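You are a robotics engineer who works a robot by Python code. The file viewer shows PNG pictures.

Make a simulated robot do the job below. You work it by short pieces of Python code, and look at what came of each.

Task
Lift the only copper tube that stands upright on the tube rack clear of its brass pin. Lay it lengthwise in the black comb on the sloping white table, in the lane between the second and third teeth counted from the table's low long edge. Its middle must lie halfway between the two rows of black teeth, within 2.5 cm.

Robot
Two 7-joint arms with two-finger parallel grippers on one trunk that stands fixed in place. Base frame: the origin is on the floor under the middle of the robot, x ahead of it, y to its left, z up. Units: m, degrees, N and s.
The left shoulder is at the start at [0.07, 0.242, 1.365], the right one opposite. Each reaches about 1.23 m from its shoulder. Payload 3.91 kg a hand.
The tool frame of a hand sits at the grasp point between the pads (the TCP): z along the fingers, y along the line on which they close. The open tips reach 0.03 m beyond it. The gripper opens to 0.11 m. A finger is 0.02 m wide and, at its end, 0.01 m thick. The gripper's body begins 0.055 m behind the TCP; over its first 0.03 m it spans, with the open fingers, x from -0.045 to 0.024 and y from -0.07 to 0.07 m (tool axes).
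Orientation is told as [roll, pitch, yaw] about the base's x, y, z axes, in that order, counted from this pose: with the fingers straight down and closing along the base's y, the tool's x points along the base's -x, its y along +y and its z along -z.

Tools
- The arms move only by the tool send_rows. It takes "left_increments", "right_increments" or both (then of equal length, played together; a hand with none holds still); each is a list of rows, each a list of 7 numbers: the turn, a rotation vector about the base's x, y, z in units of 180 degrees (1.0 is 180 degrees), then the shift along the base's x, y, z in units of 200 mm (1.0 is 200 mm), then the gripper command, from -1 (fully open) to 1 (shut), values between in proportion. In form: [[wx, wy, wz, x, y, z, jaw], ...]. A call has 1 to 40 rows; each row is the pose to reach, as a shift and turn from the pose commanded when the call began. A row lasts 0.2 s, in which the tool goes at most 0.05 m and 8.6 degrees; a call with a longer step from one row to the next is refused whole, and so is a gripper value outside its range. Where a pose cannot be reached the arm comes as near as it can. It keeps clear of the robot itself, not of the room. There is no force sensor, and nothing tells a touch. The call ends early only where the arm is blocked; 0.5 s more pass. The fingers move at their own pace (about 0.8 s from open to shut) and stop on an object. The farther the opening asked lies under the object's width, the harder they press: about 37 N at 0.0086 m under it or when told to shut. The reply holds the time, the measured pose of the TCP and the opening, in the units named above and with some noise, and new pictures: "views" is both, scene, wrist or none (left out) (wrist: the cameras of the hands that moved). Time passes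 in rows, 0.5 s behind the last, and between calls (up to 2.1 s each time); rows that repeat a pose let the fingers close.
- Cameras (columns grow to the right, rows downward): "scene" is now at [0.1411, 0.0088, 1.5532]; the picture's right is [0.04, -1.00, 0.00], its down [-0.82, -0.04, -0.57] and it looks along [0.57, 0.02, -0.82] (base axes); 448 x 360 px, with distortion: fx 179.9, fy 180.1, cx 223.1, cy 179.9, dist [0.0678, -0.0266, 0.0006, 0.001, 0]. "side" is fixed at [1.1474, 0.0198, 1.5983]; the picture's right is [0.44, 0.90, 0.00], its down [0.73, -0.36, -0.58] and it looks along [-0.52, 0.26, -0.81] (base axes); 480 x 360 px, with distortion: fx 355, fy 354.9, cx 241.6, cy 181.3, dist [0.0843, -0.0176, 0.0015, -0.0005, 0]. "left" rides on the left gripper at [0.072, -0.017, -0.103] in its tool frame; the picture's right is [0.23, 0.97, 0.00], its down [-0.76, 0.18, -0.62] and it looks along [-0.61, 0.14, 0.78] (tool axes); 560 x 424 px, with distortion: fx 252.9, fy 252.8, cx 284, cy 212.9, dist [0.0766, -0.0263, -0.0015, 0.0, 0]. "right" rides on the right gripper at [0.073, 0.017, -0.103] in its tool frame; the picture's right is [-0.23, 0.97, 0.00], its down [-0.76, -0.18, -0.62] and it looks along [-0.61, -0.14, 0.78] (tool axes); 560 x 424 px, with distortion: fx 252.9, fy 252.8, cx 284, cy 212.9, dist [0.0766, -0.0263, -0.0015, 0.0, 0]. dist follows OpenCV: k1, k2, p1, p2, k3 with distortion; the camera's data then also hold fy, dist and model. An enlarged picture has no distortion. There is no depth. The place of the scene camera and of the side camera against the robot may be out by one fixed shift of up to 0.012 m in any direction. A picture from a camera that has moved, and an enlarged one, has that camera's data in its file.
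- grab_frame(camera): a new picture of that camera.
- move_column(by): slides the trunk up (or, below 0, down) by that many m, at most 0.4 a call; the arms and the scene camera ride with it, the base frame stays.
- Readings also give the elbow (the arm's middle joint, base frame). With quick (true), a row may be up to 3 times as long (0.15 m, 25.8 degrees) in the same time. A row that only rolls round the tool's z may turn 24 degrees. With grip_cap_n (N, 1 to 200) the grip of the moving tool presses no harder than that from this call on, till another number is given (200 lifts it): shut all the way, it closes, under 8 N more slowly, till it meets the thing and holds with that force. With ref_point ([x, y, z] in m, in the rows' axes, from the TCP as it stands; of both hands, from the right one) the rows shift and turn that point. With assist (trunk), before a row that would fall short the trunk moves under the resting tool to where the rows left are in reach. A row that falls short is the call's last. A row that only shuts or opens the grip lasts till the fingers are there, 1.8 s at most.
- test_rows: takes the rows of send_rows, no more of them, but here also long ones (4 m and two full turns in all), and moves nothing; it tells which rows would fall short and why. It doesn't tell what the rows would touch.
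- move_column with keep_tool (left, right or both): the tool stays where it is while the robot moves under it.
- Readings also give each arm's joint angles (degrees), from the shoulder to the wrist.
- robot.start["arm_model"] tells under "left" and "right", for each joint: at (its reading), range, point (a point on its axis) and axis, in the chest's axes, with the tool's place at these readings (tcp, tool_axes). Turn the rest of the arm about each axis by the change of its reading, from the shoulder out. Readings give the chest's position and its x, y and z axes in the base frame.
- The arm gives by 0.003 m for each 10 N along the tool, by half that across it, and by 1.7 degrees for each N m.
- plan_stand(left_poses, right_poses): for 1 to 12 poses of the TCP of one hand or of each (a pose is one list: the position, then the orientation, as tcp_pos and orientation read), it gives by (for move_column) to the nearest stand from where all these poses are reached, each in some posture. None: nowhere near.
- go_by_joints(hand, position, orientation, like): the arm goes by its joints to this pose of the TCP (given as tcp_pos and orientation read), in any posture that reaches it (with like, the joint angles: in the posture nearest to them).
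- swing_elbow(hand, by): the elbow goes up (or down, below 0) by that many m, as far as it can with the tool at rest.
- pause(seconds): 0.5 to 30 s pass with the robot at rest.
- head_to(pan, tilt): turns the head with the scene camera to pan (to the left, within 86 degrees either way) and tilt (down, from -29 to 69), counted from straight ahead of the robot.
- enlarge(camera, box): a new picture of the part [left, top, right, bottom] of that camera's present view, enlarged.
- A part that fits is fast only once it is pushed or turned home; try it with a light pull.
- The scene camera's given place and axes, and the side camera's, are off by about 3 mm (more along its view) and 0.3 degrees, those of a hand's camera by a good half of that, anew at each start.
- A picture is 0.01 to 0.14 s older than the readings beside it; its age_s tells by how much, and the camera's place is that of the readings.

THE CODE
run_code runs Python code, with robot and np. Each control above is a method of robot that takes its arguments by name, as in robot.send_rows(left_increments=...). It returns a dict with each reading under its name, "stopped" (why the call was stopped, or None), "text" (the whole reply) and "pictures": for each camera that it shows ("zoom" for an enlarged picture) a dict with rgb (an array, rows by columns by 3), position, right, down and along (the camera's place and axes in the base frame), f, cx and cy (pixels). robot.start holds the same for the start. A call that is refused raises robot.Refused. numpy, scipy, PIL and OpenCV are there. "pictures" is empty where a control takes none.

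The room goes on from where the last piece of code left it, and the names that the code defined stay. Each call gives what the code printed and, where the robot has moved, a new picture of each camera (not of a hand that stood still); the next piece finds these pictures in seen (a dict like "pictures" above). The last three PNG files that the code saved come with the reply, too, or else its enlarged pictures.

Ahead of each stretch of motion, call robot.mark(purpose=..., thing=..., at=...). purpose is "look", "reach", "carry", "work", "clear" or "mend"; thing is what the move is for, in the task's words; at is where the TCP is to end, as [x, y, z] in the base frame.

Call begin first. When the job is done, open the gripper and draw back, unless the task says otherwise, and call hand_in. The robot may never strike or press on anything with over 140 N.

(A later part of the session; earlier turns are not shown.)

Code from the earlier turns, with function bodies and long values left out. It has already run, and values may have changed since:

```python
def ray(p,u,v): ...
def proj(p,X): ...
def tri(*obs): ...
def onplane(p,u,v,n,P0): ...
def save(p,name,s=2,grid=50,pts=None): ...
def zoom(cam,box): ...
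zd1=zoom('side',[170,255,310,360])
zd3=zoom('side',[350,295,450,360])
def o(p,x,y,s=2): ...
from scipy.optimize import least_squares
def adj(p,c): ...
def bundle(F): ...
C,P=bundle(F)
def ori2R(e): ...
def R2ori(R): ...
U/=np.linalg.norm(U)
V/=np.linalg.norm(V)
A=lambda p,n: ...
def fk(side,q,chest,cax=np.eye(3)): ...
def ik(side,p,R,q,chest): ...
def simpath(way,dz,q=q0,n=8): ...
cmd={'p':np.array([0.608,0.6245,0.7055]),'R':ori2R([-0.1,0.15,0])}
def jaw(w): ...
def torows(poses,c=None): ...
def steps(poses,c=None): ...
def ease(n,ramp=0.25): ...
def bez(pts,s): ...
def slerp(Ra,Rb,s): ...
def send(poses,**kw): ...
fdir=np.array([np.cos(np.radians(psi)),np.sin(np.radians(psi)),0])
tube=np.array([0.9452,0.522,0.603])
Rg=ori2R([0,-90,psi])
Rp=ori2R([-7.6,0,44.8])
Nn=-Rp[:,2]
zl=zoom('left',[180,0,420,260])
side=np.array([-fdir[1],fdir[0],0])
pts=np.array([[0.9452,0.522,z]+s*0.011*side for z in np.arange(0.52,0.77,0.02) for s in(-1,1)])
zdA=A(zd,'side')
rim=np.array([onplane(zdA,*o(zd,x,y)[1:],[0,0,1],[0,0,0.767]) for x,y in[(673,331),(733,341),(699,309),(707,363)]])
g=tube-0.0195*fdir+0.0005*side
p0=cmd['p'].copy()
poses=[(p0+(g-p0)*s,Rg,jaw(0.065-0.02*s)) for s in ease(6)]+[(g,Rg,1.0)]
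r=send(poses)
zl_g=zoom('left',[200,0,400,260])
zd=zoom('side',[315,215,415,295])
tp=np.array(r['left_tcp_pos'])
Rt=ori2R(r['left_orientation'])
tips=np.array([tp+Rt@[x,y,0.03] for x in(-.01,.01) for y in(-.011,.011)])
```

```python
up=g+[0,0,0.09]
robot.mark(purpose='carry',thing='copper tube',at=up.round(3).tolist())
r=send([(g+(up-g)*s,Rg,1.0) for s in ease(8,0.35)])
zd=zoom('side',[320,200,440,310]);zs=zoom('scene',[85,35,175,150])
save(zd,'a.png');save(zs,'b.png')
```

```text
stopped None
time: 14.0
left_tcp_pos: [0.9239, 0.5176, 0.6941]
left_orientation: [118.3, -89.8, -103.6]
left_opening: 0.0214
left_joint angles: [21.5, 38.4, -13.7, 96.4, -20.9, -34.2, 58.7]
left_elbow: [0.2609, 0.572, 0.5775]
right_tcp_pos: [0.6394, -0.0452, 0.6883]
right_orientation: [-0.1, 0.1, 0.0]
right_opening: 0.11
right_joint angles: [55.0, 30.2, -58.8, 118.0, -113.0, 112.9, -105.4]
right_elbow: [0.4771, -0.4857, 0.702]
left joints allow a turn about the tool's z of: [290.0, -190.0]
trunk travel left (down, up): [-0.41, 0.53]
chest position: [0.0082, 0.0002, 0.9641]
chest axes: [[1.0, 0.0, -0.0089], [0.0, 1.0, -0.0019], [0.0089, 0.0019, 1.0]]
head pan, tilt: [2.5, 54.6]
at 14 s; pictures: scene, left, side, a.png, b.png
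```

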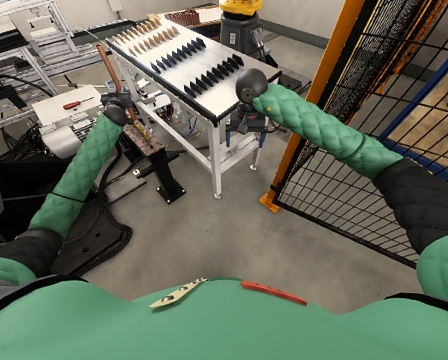

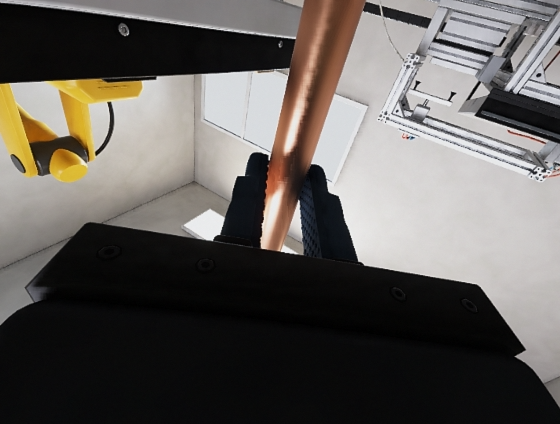

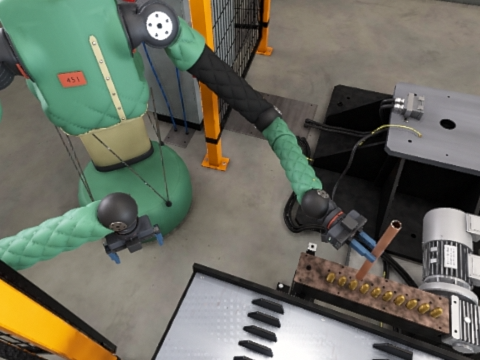

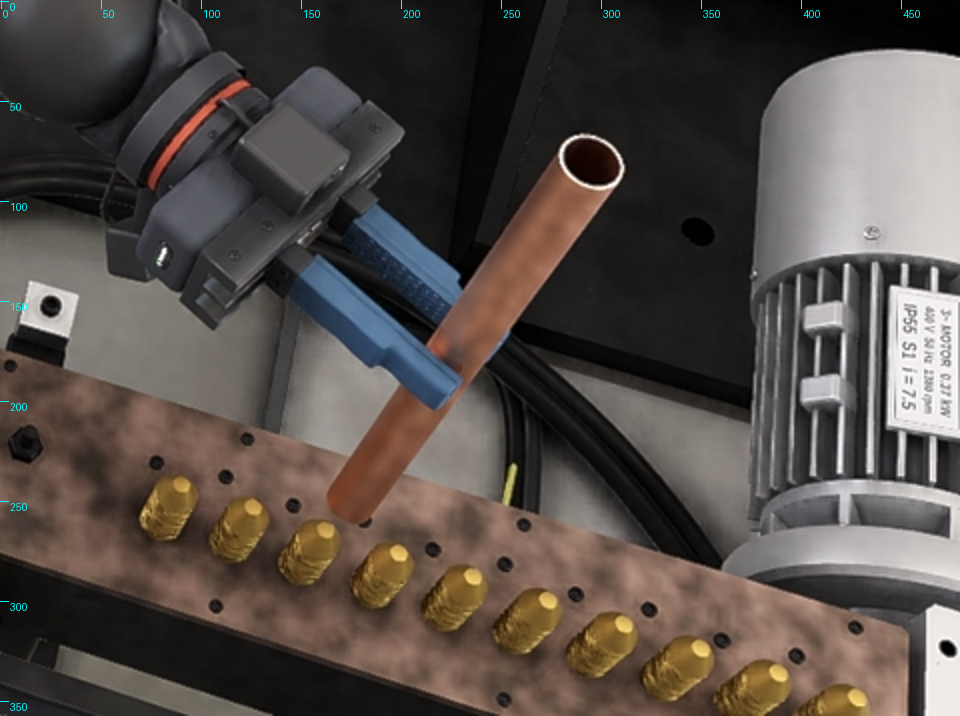

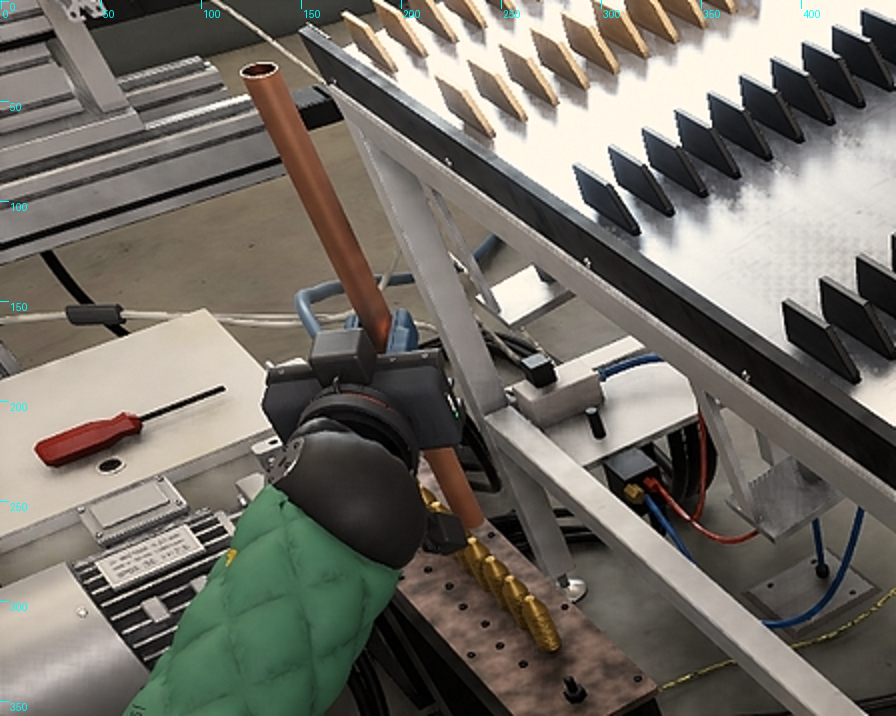

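```python
tp=np.array(r['left_tcp_pos']);Rt=ori2R(r['left_orientation'])
T,e=tri(o(A(zd,'side'),591,161),o(A(zs,'scene'),259,71));print(T,e,Rt.T@(T-tp))
B,e=tri(o(A(zd,'side'),351,502),o(A(zs,'scene'),465,521));print(B,e,Rt.T@(B-tp),np.linalg.norm(T-B))
Uh=np.array([np.cos(np.radians(44.8)),np.sin(np.radians(44.8)),0]);Vs=-Rp[:,1]
topmid=(P['n2k']+P['n3k']+P['n2f']+P['n3f'])/4+U*0.1475
lane=topmid-0.008*Uh-0.022*Nn
place=lane+0.021*Nn+0.002*Uh
hov=place+0.062*Nn
print('place',place,'hov',hov)
sm=lambda x:(lambda t:t*(2-t))(np.clip(x,0,1))
ss=ease(22,0.2)
car=[]
for s in ss:
    car.append((bez([up,up+[0.02,0,0.11],[0.98,0.47,0.84],hov+0.05*Nn,hov],s),slerp(Rg,Rp,0.4*s+0.6*sm(s/0.85)),1))
print(steps(car))
for p,R,j in car:
    c=p+0.021*R[:,2];e1=c+0.167*R[:,0];e2=c-0.162*R[:,0]
    vv=lambda x:(float(round((x-topmid)@Vs,3)),float(round((x-topmid)@Nn,3)))
    print(p.round(3),vv(e1),vv(e2))
print(robot.test_rows(left_increments=torows(car+[(place,Rp,1)]))['text'])
```

```text
[0.9448912  0.52221964 0.8562314 ] [0.0005, 0.0005] [-0.16209751 -0.00036     0.02174466]
[0.9454533  0.52573185 0.52791127] [0.003, 0.003] [0.16623299 0.00188552 0.02263628] 0.328339394763135
place [1.07768947 0.2694783  0.71859664] hov [1.07191154 0.2752967  0.780052  ]
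(np.float64(0.0247), np.float64(8.32))
[0.927 0.517 0.696] (-0.295, -0.153) (-0.251, 0.172)
[0.928 0.517 0.704] (-0.295, -0.146) (-0.247, 0.179)
[0.931 0.516 0.717] (-0.293, -0.133) (-0.241, 0.188)
[0.936 0.514 0.734] (-0.29, -0.114) (-0.233, 0.197)
[0.942 0.509 0.753] (-0.282, -0.091) (-0.222, 0.203)
[0.949 0.501 0.769] (-0.271, -0.068) (-0.21, 0.205)
[0.957 0.491 0.783] (-0.256, -0.046) (-0.197, 0.204)
[0.965 0.478 0.794] (-0.239, -0.025) (-0.183, 0.198)
[0.975 0.462 0.803] (-0.219, -0.006) (-0.167, 0.191)
[0.985 0.445 0.81 ] (-0.197, 0.01) (-0.149, 0.181)
[0.996 0.425 0.815] (-0.173, 0.025) (-0.131, 0.17)
[1.007 0.404 0.818] (-0.147, 0.036) (-0.111, 0.157)
[1.018 0.382 0.819] (-0.121, 0.045) (-0.091, 0.143)
[1.029 0.36  0.818] (-0.096, 0.051) (-0.071, 0.129)
[1.04  0.339 0.816] (-0.071, 0.054) (-0.052, 0.114)
[1.05  0.319 0.812] (-0.049, 0.055) (-0.034, 0.1)
[1.058 0.302 0.806] (-0.029, 0.053) (-0.019, 0.085)
[1.065 0.288 0.798] (-0.014, 0.049) (-0.007, 0.07)
[1.069 0.28  0.791] (-0.005, 0.045) (-0.002, 0.057)
[1.071 0.276 0.785] (-0.002, 0.043) (0.0, 0.048)
[1.072 0.275 0.781] (-0.0, 0.041) (0.0, 0.042)
[1.072 0.275 0.78 ] (0.0, 0.04) (0.0, 0.04)
every row is in reach
at 14 s; pictures: scene, side
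```

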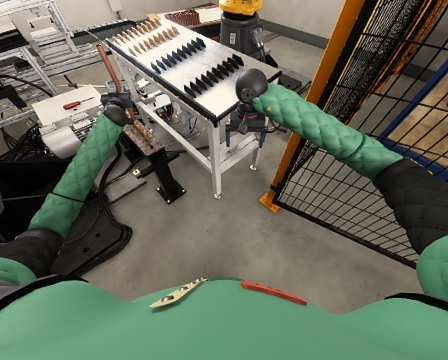

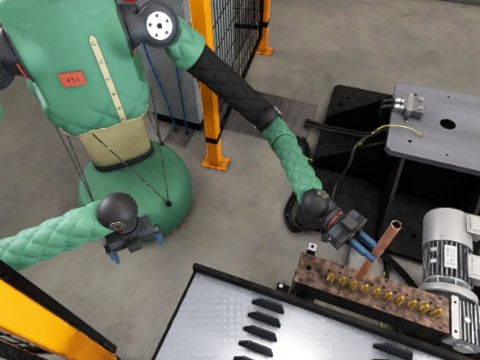

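```python
robot.mark(purpose='carry',thing='copper tube',at=place.round(3).tolist())
r=send(car)
```

```text
stopped None
time: 18.9
left_tcp_pos: [1.0709, 0.276, 0.7819]
left_orientation: [-7.6, 0.0, 44.7]
left_opening: 0.0214
left_joint angles: [69.1, 13.1, -23.0, 50.0, 33.4, -107.4, 55.5]
left_elbow: [0.5754, 0.35, 0.8073]
right_tcp_pos: [0.6392, -0.0458, 0.6888]
right_orientation: [-0.1, 0.1, 0.0]
right_opening: 0.11
right_joint angles: [55.0, 30.1, -58.8, 118.3, -113.1, 113.0, -105.1]
right_elbow: [0.4768, -0.4894, 0.7054]
left joints allow a turn about the tool's z of: [230.0, -130.0]
trunk travel left (down, up): [-0.41, 0.53]
chest position: [0.0117, -0.0002, 0.9642]
chest axes: [[0.9999, -0.0001, -0.0114], [0.0001, 1.0, -0.0002], [0.0114, 0.0002, 0.9999]]
head pan, tilt: [2.5, 54.6]
at 19 s; pictures: scene, left, side
```

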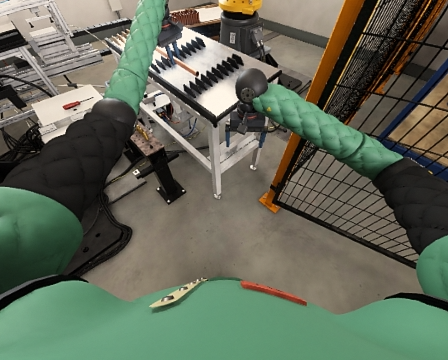

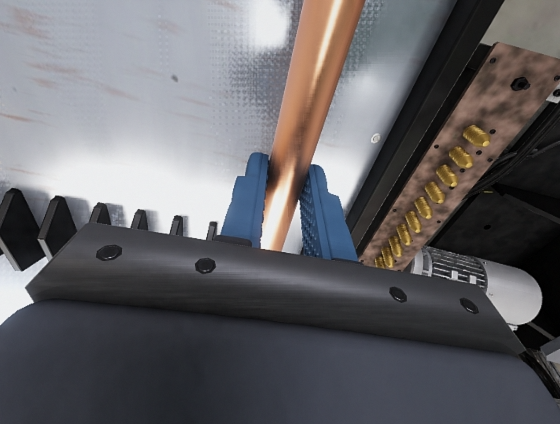

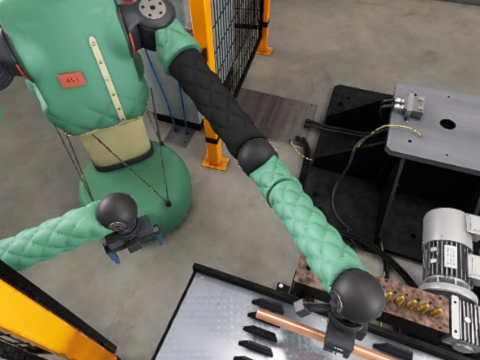

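```python
hd=zoom('side',[230,280,420,360]);hs=zoom('scene',[140,35,220,100]);hl=zoom('left',[0,140,260,300])
tp=np.array(r['left_tcp_pos']);Rt=ori2R(r['left_orientation'])
ends=np.array([tp+Rt@[0.166,0,0.0215],tp+Rt@[-0.162,0,0.0215]])
teeth=np.array([P[k] for k in P if k[0] in 'nf' and k[1].isdigit()]+[P['f1k']+V*0.0342*i for i in range(2,10)]+[P['screw2']])
save(A(hd,'side'),'a.png',pts=np.r_[ends,teeth]);save(A(hs,'scene'),'b.png',pts=np.r_[ends,teeth]);save(A(hl,'left'),'c.png',pts=teeth)
```

```text
at 19 s; pictures: a.png, b.png, c.png
```

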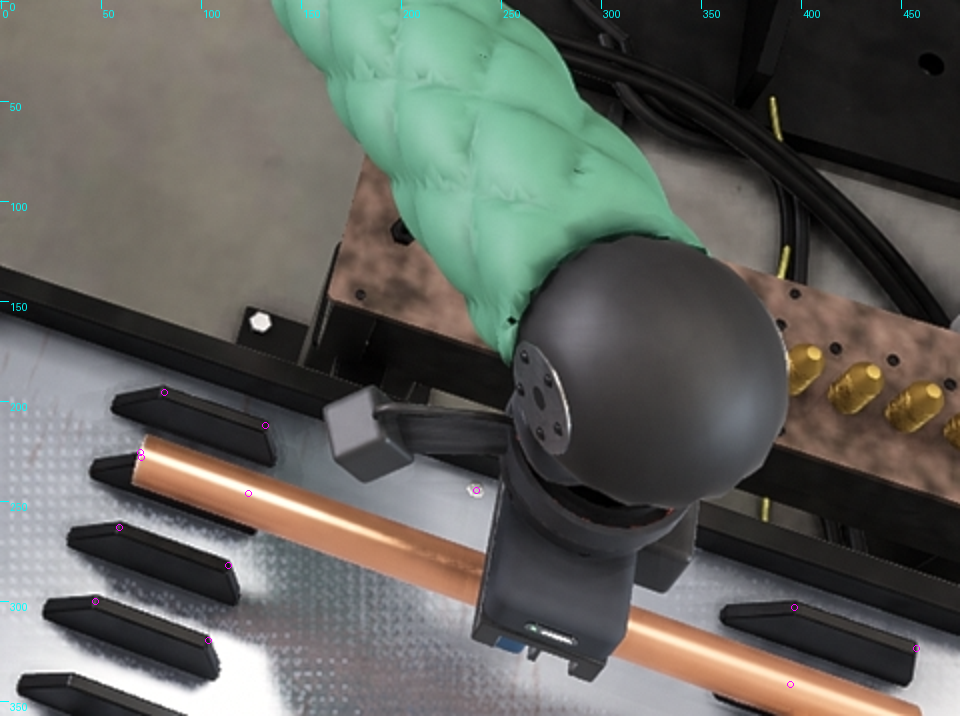

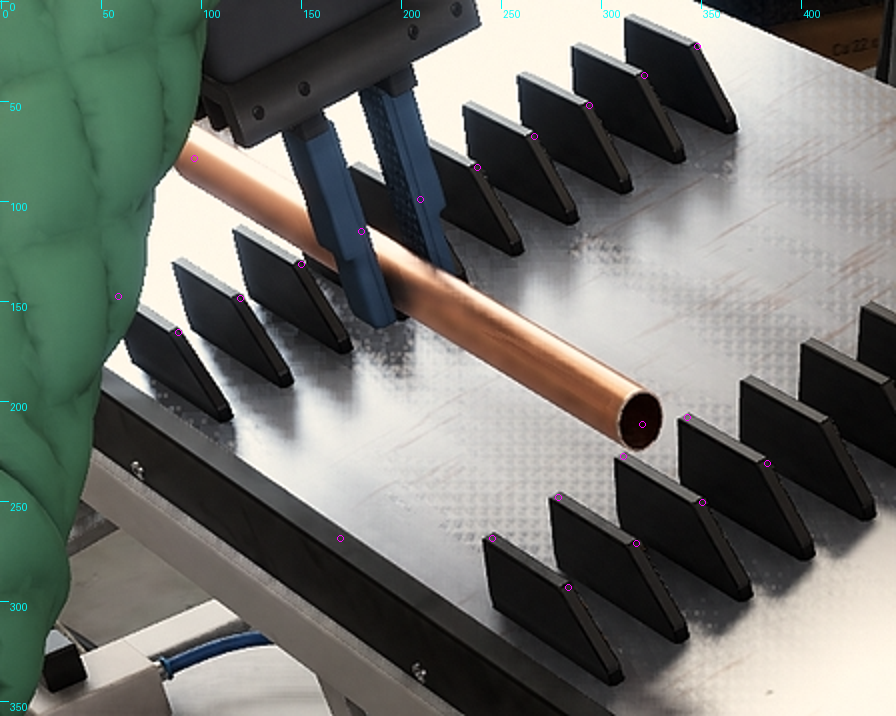

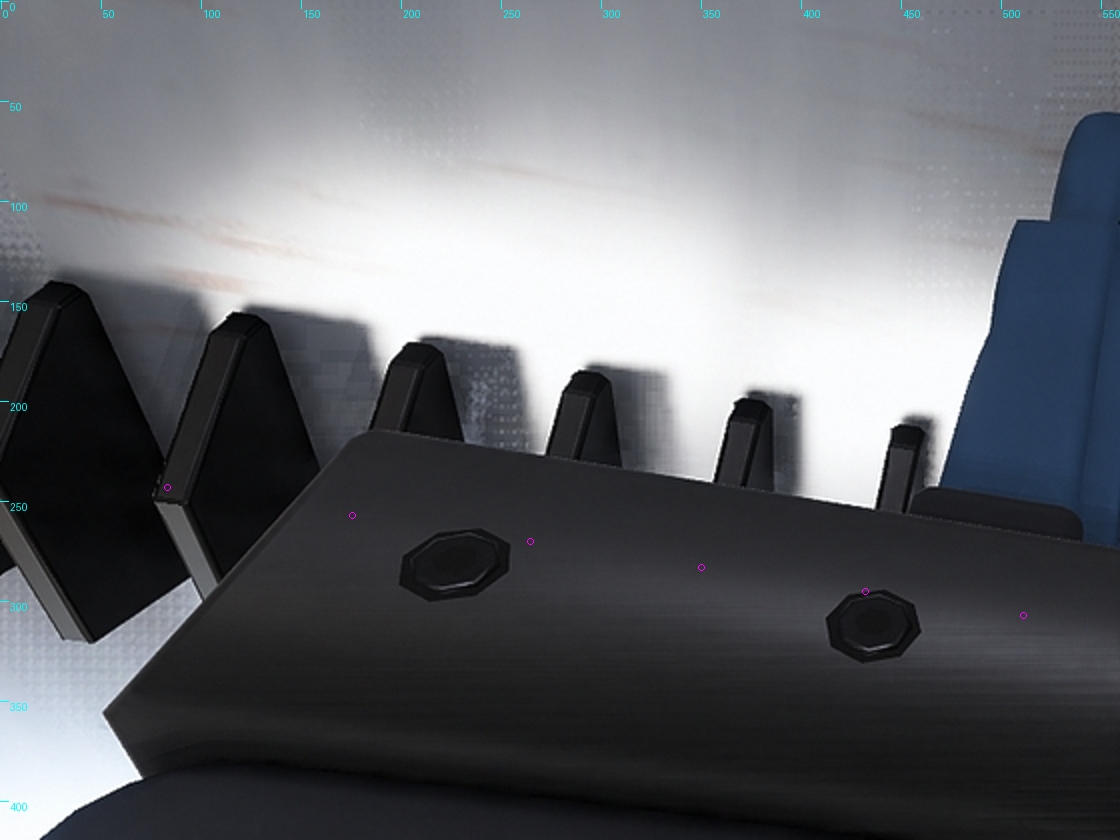

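```python
def centers(p,xs,y0,y1):
    im=p['rgb'].astype(float);m=im[...,0]-im[...,2];out=[]
    for x in xs:
        ya,yb=int(y0(x)),min(int(y1(x)),im.shape[0]);col=m[ya:yb,x];idx=np.where(col>32)[0]
        if len(idx)>3: out.append((x,ya+(idx[0]+idx[-1])/2,idx[-1]-idx[0]+1))
    return out
cd=centers(hd,[80,90,100,120,140,160,180,200,220,325,340,355,370,385],lambda x:228+(x-70)*0.345-22,lambda x:228+(x-70)*0.345+22)
cs=centers(hs,[100,110,120,130,140,240,255,270,285,300],lambda x:79+(x-97)*0.593-24,lambda x:79+(x-97)*0.593+24)
print(cd);print(cs)
# re-anchor the scene camera on the teeth in this picture
obs={'n1f':(488,536),'n1k':(565,585),'n2f':(555,494),'n2k':(633,542),'n3f':(620,455),'n3k':(699,500),'n4f':(684,416),'n4k':(764,461),'f1k':(177,330),'f2k':(238,296)}
hsA=A(hs,'scene');d=np.mean([np.array(o(hs,*v)[1:])-proj(hsA,P[k])[0] for k,v in obs.items()],0);print('scene shift px',d)
hsA['cx']+=d[0];hsA['cy']+=d[1];hdA=A(hd,'side')
def tl(x): return topmid-0.16*Uh+x[0]*Vs+x[1]*Nn, topmid+0.16*Uh+x[2]*Vs+x[3]*Nn
def res(x):
    a,b=tl(x);t=(b-a)/np.linalg.norm(b-a);rr=[]
    for p,cc in((hdA,cd),(hsA,cs)):
        for u,v,w in cc:
            oo,dd=ray(p,u,v);n=np.cross(dd,t);rr.append((oo-a)@n/np.linalg.norm(n))
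    return np.array(rr)*1000
s=least_squares(res,[0,.04,0,.04]);print('near v,n  far v,n',(s.x*1000).round(1),s.fun.round(1))
print('by readings',[(((e-topmid)@Uh*1000).round(1),((e-topmid)@Vs*1000).round(1),((e-topmid)@Nn*1000).round(1)) for e in ends])
for k in P:
    if k[0] in 'nf' or k in('spot','screw2','cscrew'): print(k,(np.array([Uh,Vs,Nn])@(P[k]-topmid)*1000).round(1))
# teeth feet along the table
for nm,p,x,y in[('n1 ramp foot',zd1,562,327),('n1 far foot',zd1,776,406),('f1 ramp foot',zd3,222,543),('f1 far foot',zd3,583,674)]:
    X=onplane(A(p,'side'),*o(p,x,y)[1:],Nn,topmid-0.033*Nn);print(nm,(np.array([Uh,Vs,Nn])@(X-topmid)*1000).round(1))
hl2=zoom('left',[150,50,400,170]);save(A(hl2,'left'),'a.png',pts=teeth)
```

```text
[(80, np.float64(233.0), np.int64(27)), (90, np.float64(236.5), np.int64(28)), (100, np.float64(239.5), np.int64(28)), (120, np.float64(247.0), np.int64(29)), (140, np.float64(254.5), np.int64(28)), (160, np.float64(261.5), np.int64(28)), (180, np.float64(268.5), np.int64(28)), (200, np.float64(275.5), np.int64(28)), (220, np.float64(282.5), np.int64(28)), (325, np.float64(320.0), np.int64(29)), (340, np.float64(325.0), np.int64(29)), (355, np.float64(330.5), np.int64(30)), (370, np.float64(335.5), np.int64(30)), (385, np.float64(341.0), np.int64(29))]
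[(100, np.float64(81.5), np.int64(18)), (110, np.float64(88.0), np.int64(19)), (120, np.float64(94.0), np.int64(19)), (130, np.float64(100.0), np.int64(19)), (140, np.float64(106.0), np.int64(21)), (240, np.float64(162.0), np.int64(33)), (255, np.float64(171.0), np.int64(33)), (270, np.float64(180.0), np.int64(35)), (285, np.float64(189.0), np.int64(35)), (300, np.float64(198.0), np.int64(35))]
scene shift px [-1.74853107 -1.15639911]
near v,n  far v,n [ 1.3 40.4  1.7 37.2] [ 0.1  0.  -0.4 -0.1  0.2  0.2  0.1  0.  -0.   0.2 -0.1  0.1 -0.2 -0.
  0.6  0.  -0.2 -0.3 -0.5  0.5  0.3  0.1 -0.2 -0.4]
by readings [(np.float64(-172.2), np.float64(-1.2), np.float64(41.5)), (np.float64(155.8), np.float64(-0.7), np.float64(41.5))]
spot [-248.6  -15.7  -31.3]
cscrew [-339.2  -70.1  -30.7]
n1k [-172.4  -51.     0.5]
n1f [-122.4  -51.4    0.9]
n2k [-172.9  -16.5    1.2]
n2f [-122.   -17.4    0.8]
n3k [-173.1   17.5    1.1]
n3f [-121.9   17.     0.9]
n4k [-173.2   51.7    0.7]
n4f [-122.    51.2    0.8]
f1k [122.4 -51.2  -0.7]
f1f [175.3 -51.9  -1.8]
f2k [122.5 -16.8  -0.8]
screw2 [-18.4 -70.1 -32.1]
n1 ramp foot [-195.7  -50.9  -33. ]
n1 far foot [-113.7  -48.9  -33. ]
f1 ramp foot [ 99.8 -49.7 -33. ]
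f1 far foot [183.5 -48.1 -33. ]
at 19 s; pictures: a.png
```

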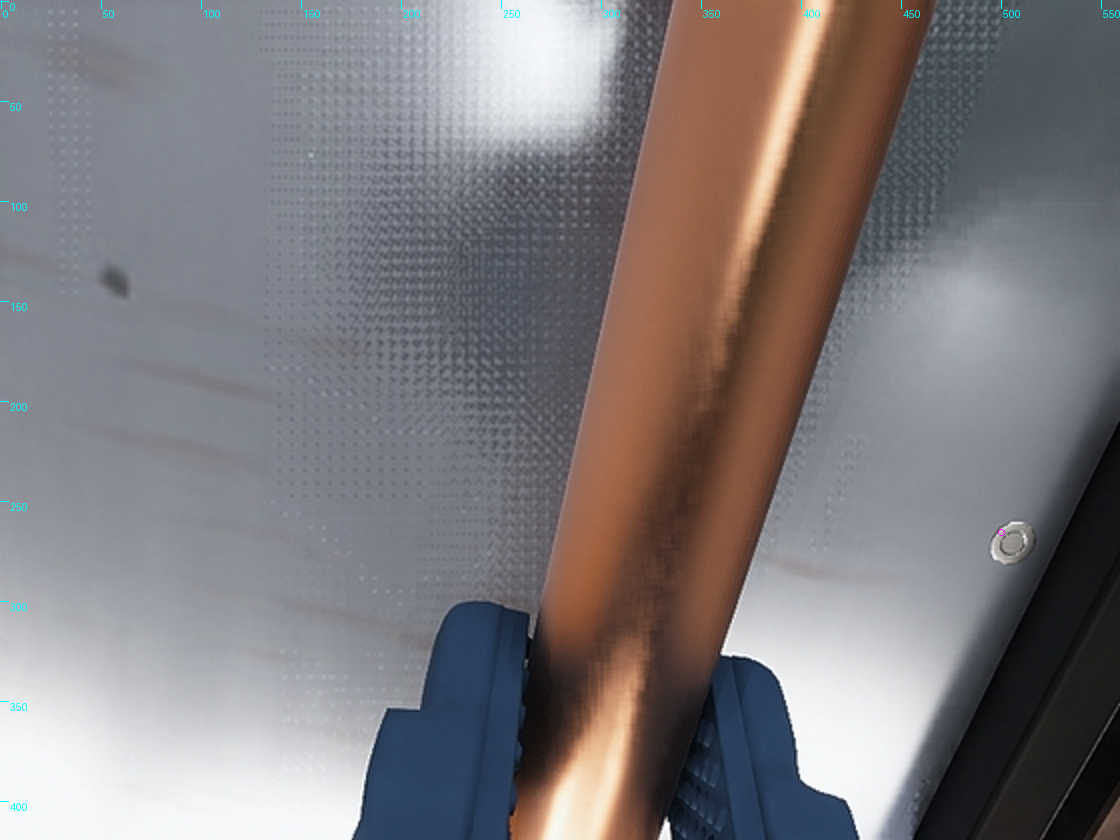

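```python
p0=cmd['p'].copy();shift=-0.0013*Vs+0.003*Uh
place=p0+shift-0.0595*Nn
robot.mark(purpose='carry',thing='copper tube',at=place.round(3).tolist())
ss=[.05,.17,.32,.47,.61,.74,.85,.93,.98,1.0]
r=send([(p0+shift*min(1,s/0.3)-0.0595*Nn*s,Rp,1.0) for s in ss])
print(place)
hd=zoom('side',[230,280,420,360]);hs=zoom('scene',[140,40,220,105])
save(hd,'a.png');save(hs,'b.png')
```

```text
stopped None
time: 21.2
left_tcp_pos: [1.0767, 0.2735, 0.7237]
left_orientation: [-7.6, 0.0, 44.7]
left_opening: 0.0214
left_joint angles: [66.7, 12.4, -23.2, 47.6, 32.4, -103.0, 54.5]
left_elbow: [0.5704, 0.3439, 0.7869]
right_tcp_pos: [0.6392, -0.0458, 0.6887]
right_orientation: [-0.1, 0.1, 0.0]
right_opening: 0.11
right_joint angles: [55.0, 30.1, -58.8, 118.3, -113.1, 113.0, -105.1]
right_elbow: [0.4768, -0.4894, 0.7054]
left joints allow a turn about the tool's z of: [230.0, -130.0]
trunk travel left (down, up): [-0.41, 0.53]
chest position: [0.0117, -0.0002, 0.9642]
chest axes: [[0.9999, 0.0, -0.0115], [0.0, 1.0, -0.0001], [0.0115, 0.0001, 0.9999]]
head pan, tilt: [2.5, 54.6]
[1.07867722 0.27274115 0.72090274]
at 21 s; pictures: scene, left, side, a.png, b.png
```

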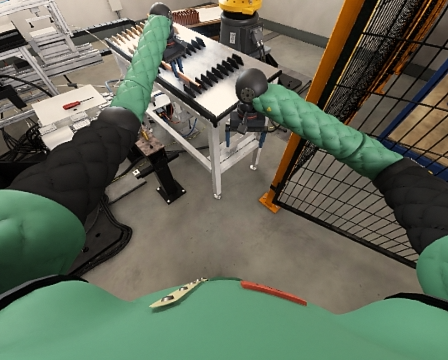

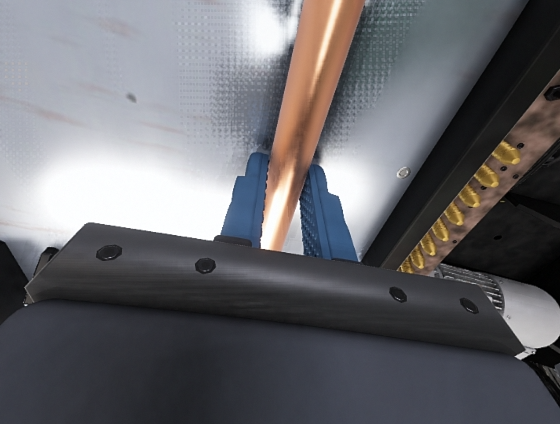

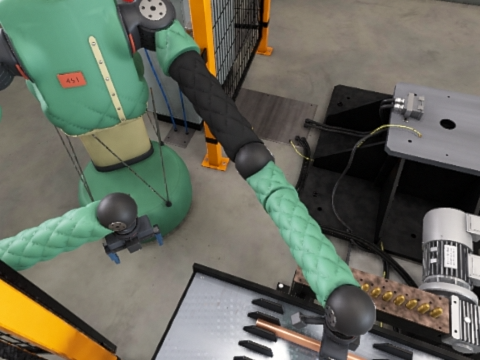

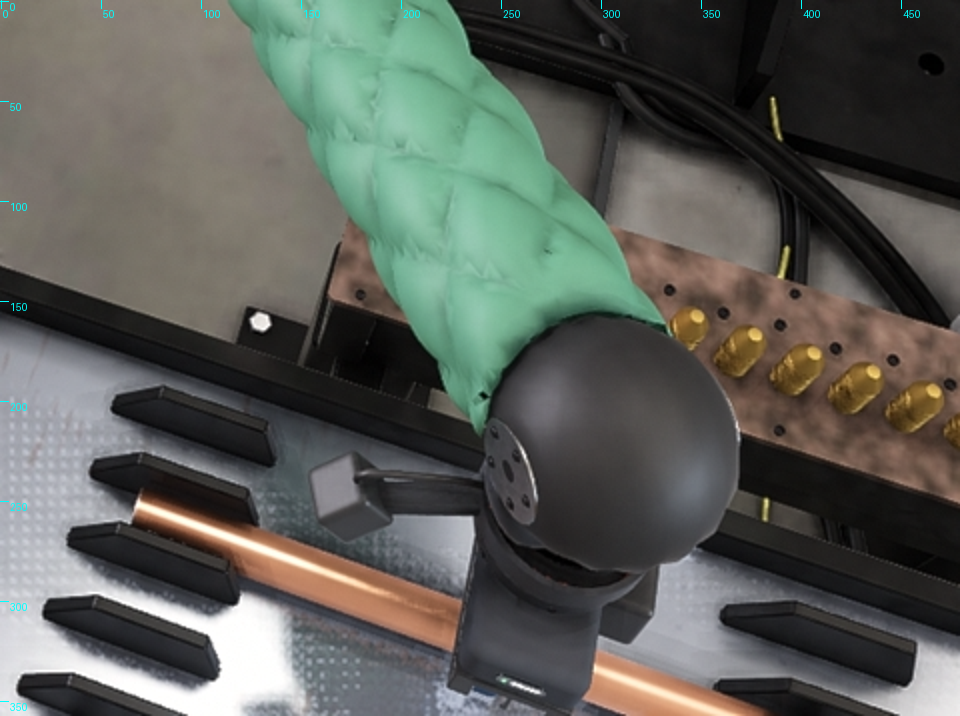

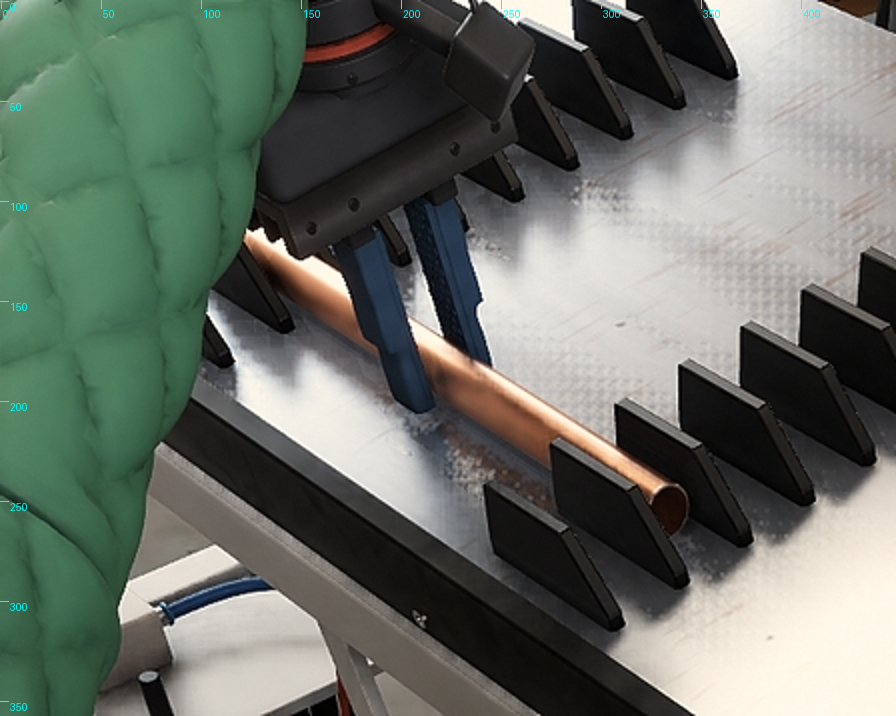

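```python
hsA=A(hs,'scene');hsA['cx']+=d[0];hsA['cy']+=d[1];hdA=A(hd,'side')
cd=centers(hd,[130,140,160,180,200,220,310,325,340],lambda x:254+(x-68)*0.345-22,lambda x:254+(x-68)*0.345+22)
cs=centers(hs,[145,155,165,245,255,265],lambda x:254+(x-334)*0.63-22,lambda x:254+(x-334)*0.63+22)
print(cd,cs)
s=least_squares(res,[0,-.02,0,-.02]);print('near v,n  far v,n',(s.x*1000).round(1),s.fun.round(1))
X,e=tri(o(hsA,668,509),o(hdA,135,511));print((np.array([Uh,Vs,Nn])@(X-topmid)*1000).round(1),e)
# table surface from the two hand-camera views
hl3=zoom('left',[100,60,430,200]);save(hl3,'a.png')
```

```text
[(130, np.float64(277.5), np.int64(26)), (140, np.float64(281.0), np.int64(27)), (160, np.float64(288.0), np.int64(27)), (180, np.float64(295.0), np.int64(27)), (200, np.float64(302.5), np.int64(28)), (220, np.float64(309.5), np.int64(28)), (310, np.float64(342.5), np.int64(28)), (325, np.float64(345.5), np.int64(24)), (340, np.float64(348.5), np.int64(18))] [(145, np.float64(136.0), np.int64(13)), (155, np.float64(144.0), np.int64(17)), (165, np.float64(147.0), np.int64(29)), (245, np.float64(198.5), np.int64(30)), (255, np.float64(204.5), np.int64(30)), (265, np.float64(211.0), np.int64(31))]
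near v,n  far v,n [  0.6 -19.5  -1.3 -19.1] [-0.2 -0.2 -0.2 -0.1  0.3  0.4  1.7  0.  -1.7  0.1 -1.2  1.2 -0.1  0.1
 -0.1]
[-169.2   -0.3  -18.4] [0.0007, 0.0007]
at 21 s; pictures: a.png
```

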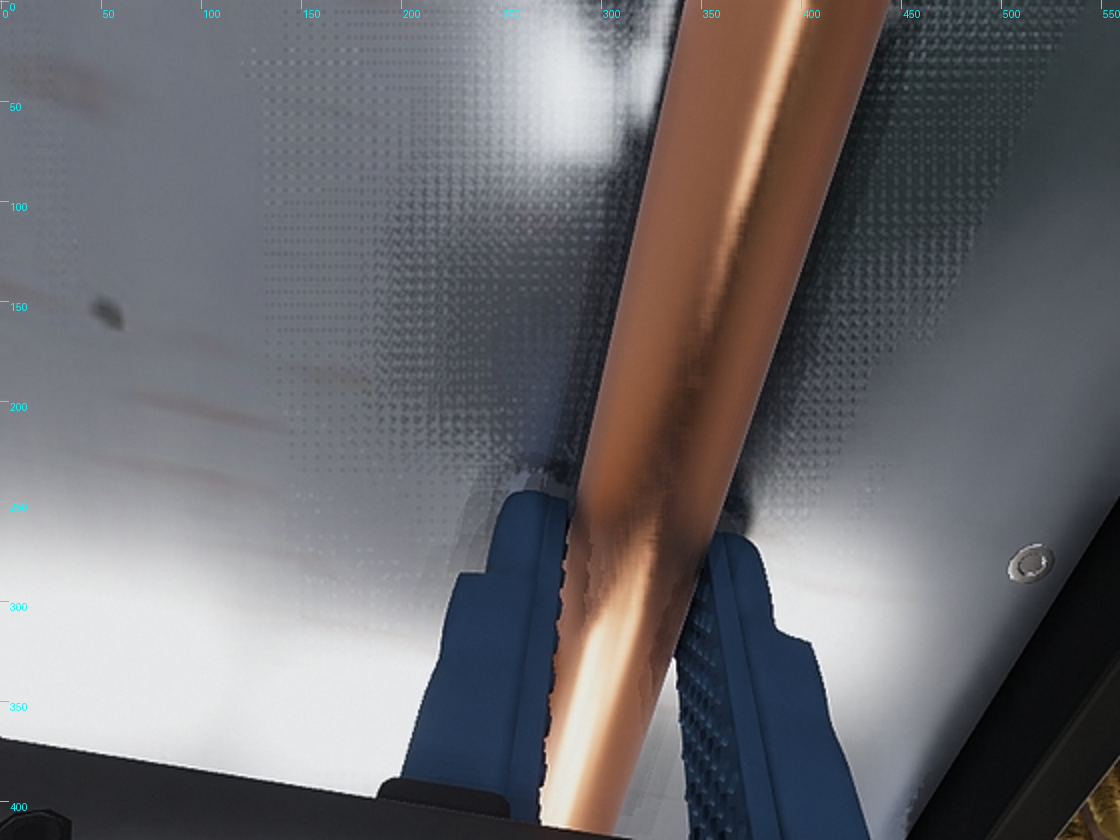

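```python
p0=cmd['p'].copy();endp=np.array([0.96,0.38,0.87]);Re=ori2R([0,-25,35])
ret=[(p0,Rp,jaw(0.045))]
for s_ in ease(12,0.3):
    ret.append((bez([p0,p0+0.11*Nn,p0+0.15*Nn,endp],s_),slerp(Rp,Re,np.clip((s_-0.2)/0.8,0,1)),jaw(0.045+0.065*np.clip((s_-0.2)/0.6,0,1))))
print(steps(ret));t=robot.test_rows(left_increments=torows(ret))['text'];print(t)
if 'every row' in t:
    robot.mark(purpose='clear',thing='copper tube',at=endp.tolist())
    r=send(ret)
    hd=zoom('side',[230,280,420,360]);hs=zoom('scene',[135,35,220,105])
    save(hd,'a.png');save(hs,'b.png')
```

```text
(np.float64(0.032), np.float64(4.04))
every row is in reach
stopped None
time: 24.7
left_tcp_pos: [0.9584, 0.377, 0.872]
left_orientation: [0.0, -24.9, 35.0]
left_opening: 0.1098
left_joint angles: [61.7, 29.5, -28.4, 84.1, 28.2, -113.4, 49.8]
left_elbow: [0.5054, 0.4924, 0.7635]
right_tcp_pos: [0.6388, -0.0456, 0.688]
right_orientation: [-0.1, 0.1, 0.1]
right_opening: 0.11
right_joint angles: [55.1, 30.1, -58.8, 118.1, -113.0, 113.0, -105.2]
right_elbow: [0.4813, -0.4852, 0.7023]
left joints allow a turn about the tool's z of: [240.0, -130.0]
trunk travel left (down, up): [-0.41, 0.53]
chest position: [0.01, 0.0014, 0.9625]
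chest axes: [[0.9999, -0.0001, -0.0104], [0.0, 1.0, -0.001], [0.0104, 0.001, 0.9999]]
head pan, tilt: [2.5, 54.6]
at 25 s; pictures: scene, left, side, a.png, b.png
```

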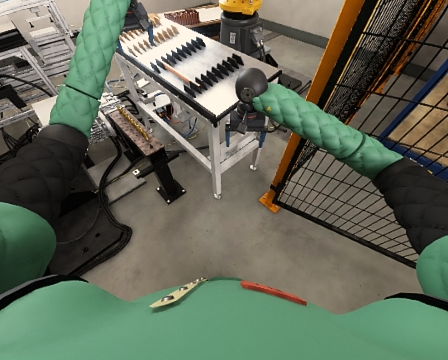

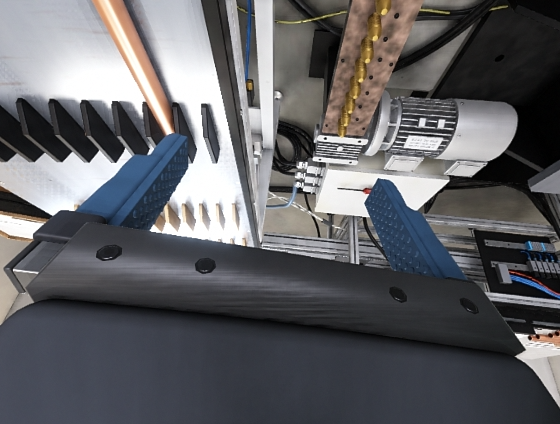

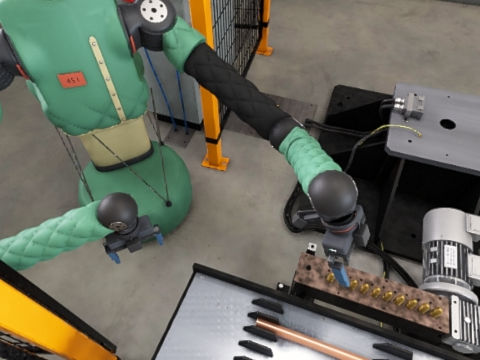

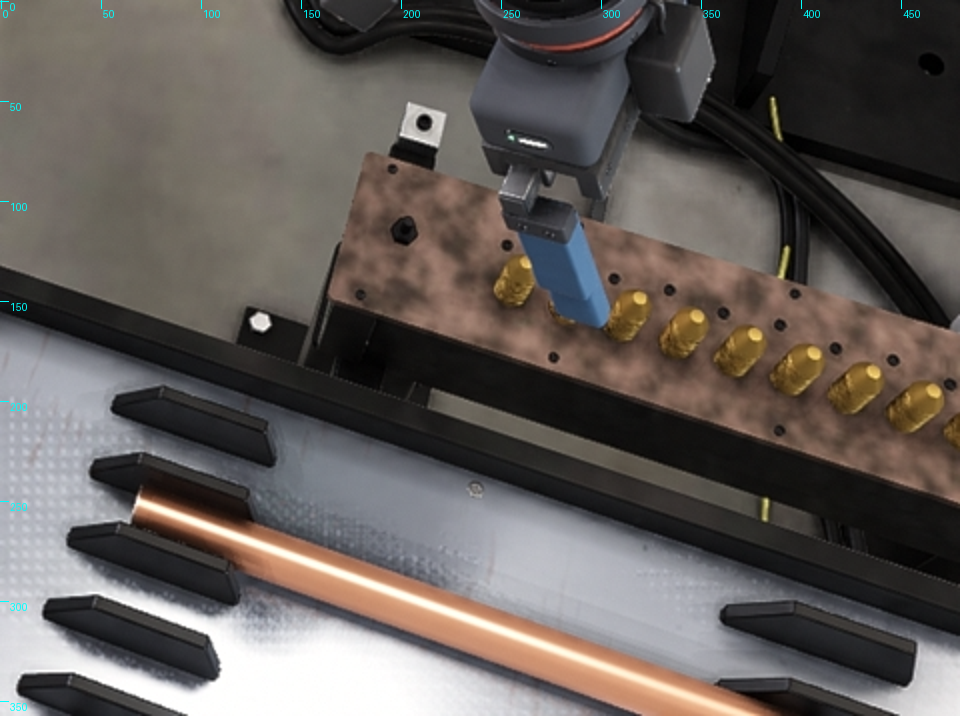

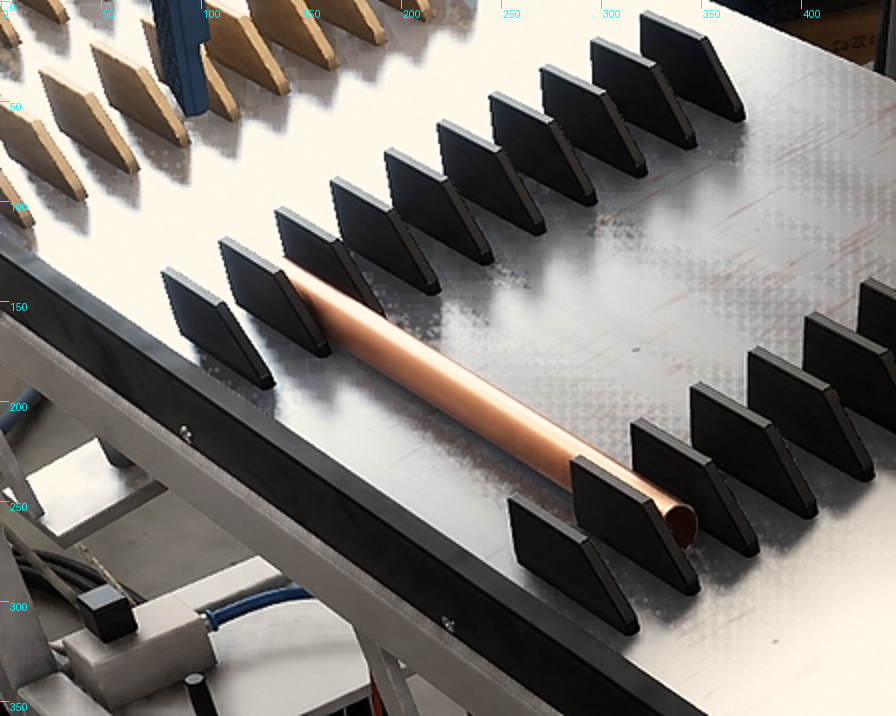

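```python
hsA=A(hs,'scene');hdA=A(hd,'side')
obs={'n1f':(514,495),'n1k':(584,541),'n2f':(576,457),'n2k':(647,501),'n3f':(636,421),'n3k':(708,462)}
d=np.mean([np.array(o(hs,*v)[1:])-proj(hsA,P[k])[0] for k,v in obs.items()],0);hsA['cx']+=d[0];hsA['cy']+=d[1]
X,e=tri(o(hsA,678,525),o(hdA,135,508));c=np.array([Uh,Vs,Nn])@(X-topmid)*1000
print('near end',c.round(1),e,'middle u',round(c[0]+164.1,1),'(rows middle: -7 by feet, +1 by tops)')
```

```text
near end [-169.7   -1.8  -19.1] [0.0007, 0.0007] middle u -5.6 (rows middle: -7 by feet, +1 by tops)
at 25 s; pictures: none, as the robot has not moved
```

Request:
hand_in()

```text
Handed in.
```

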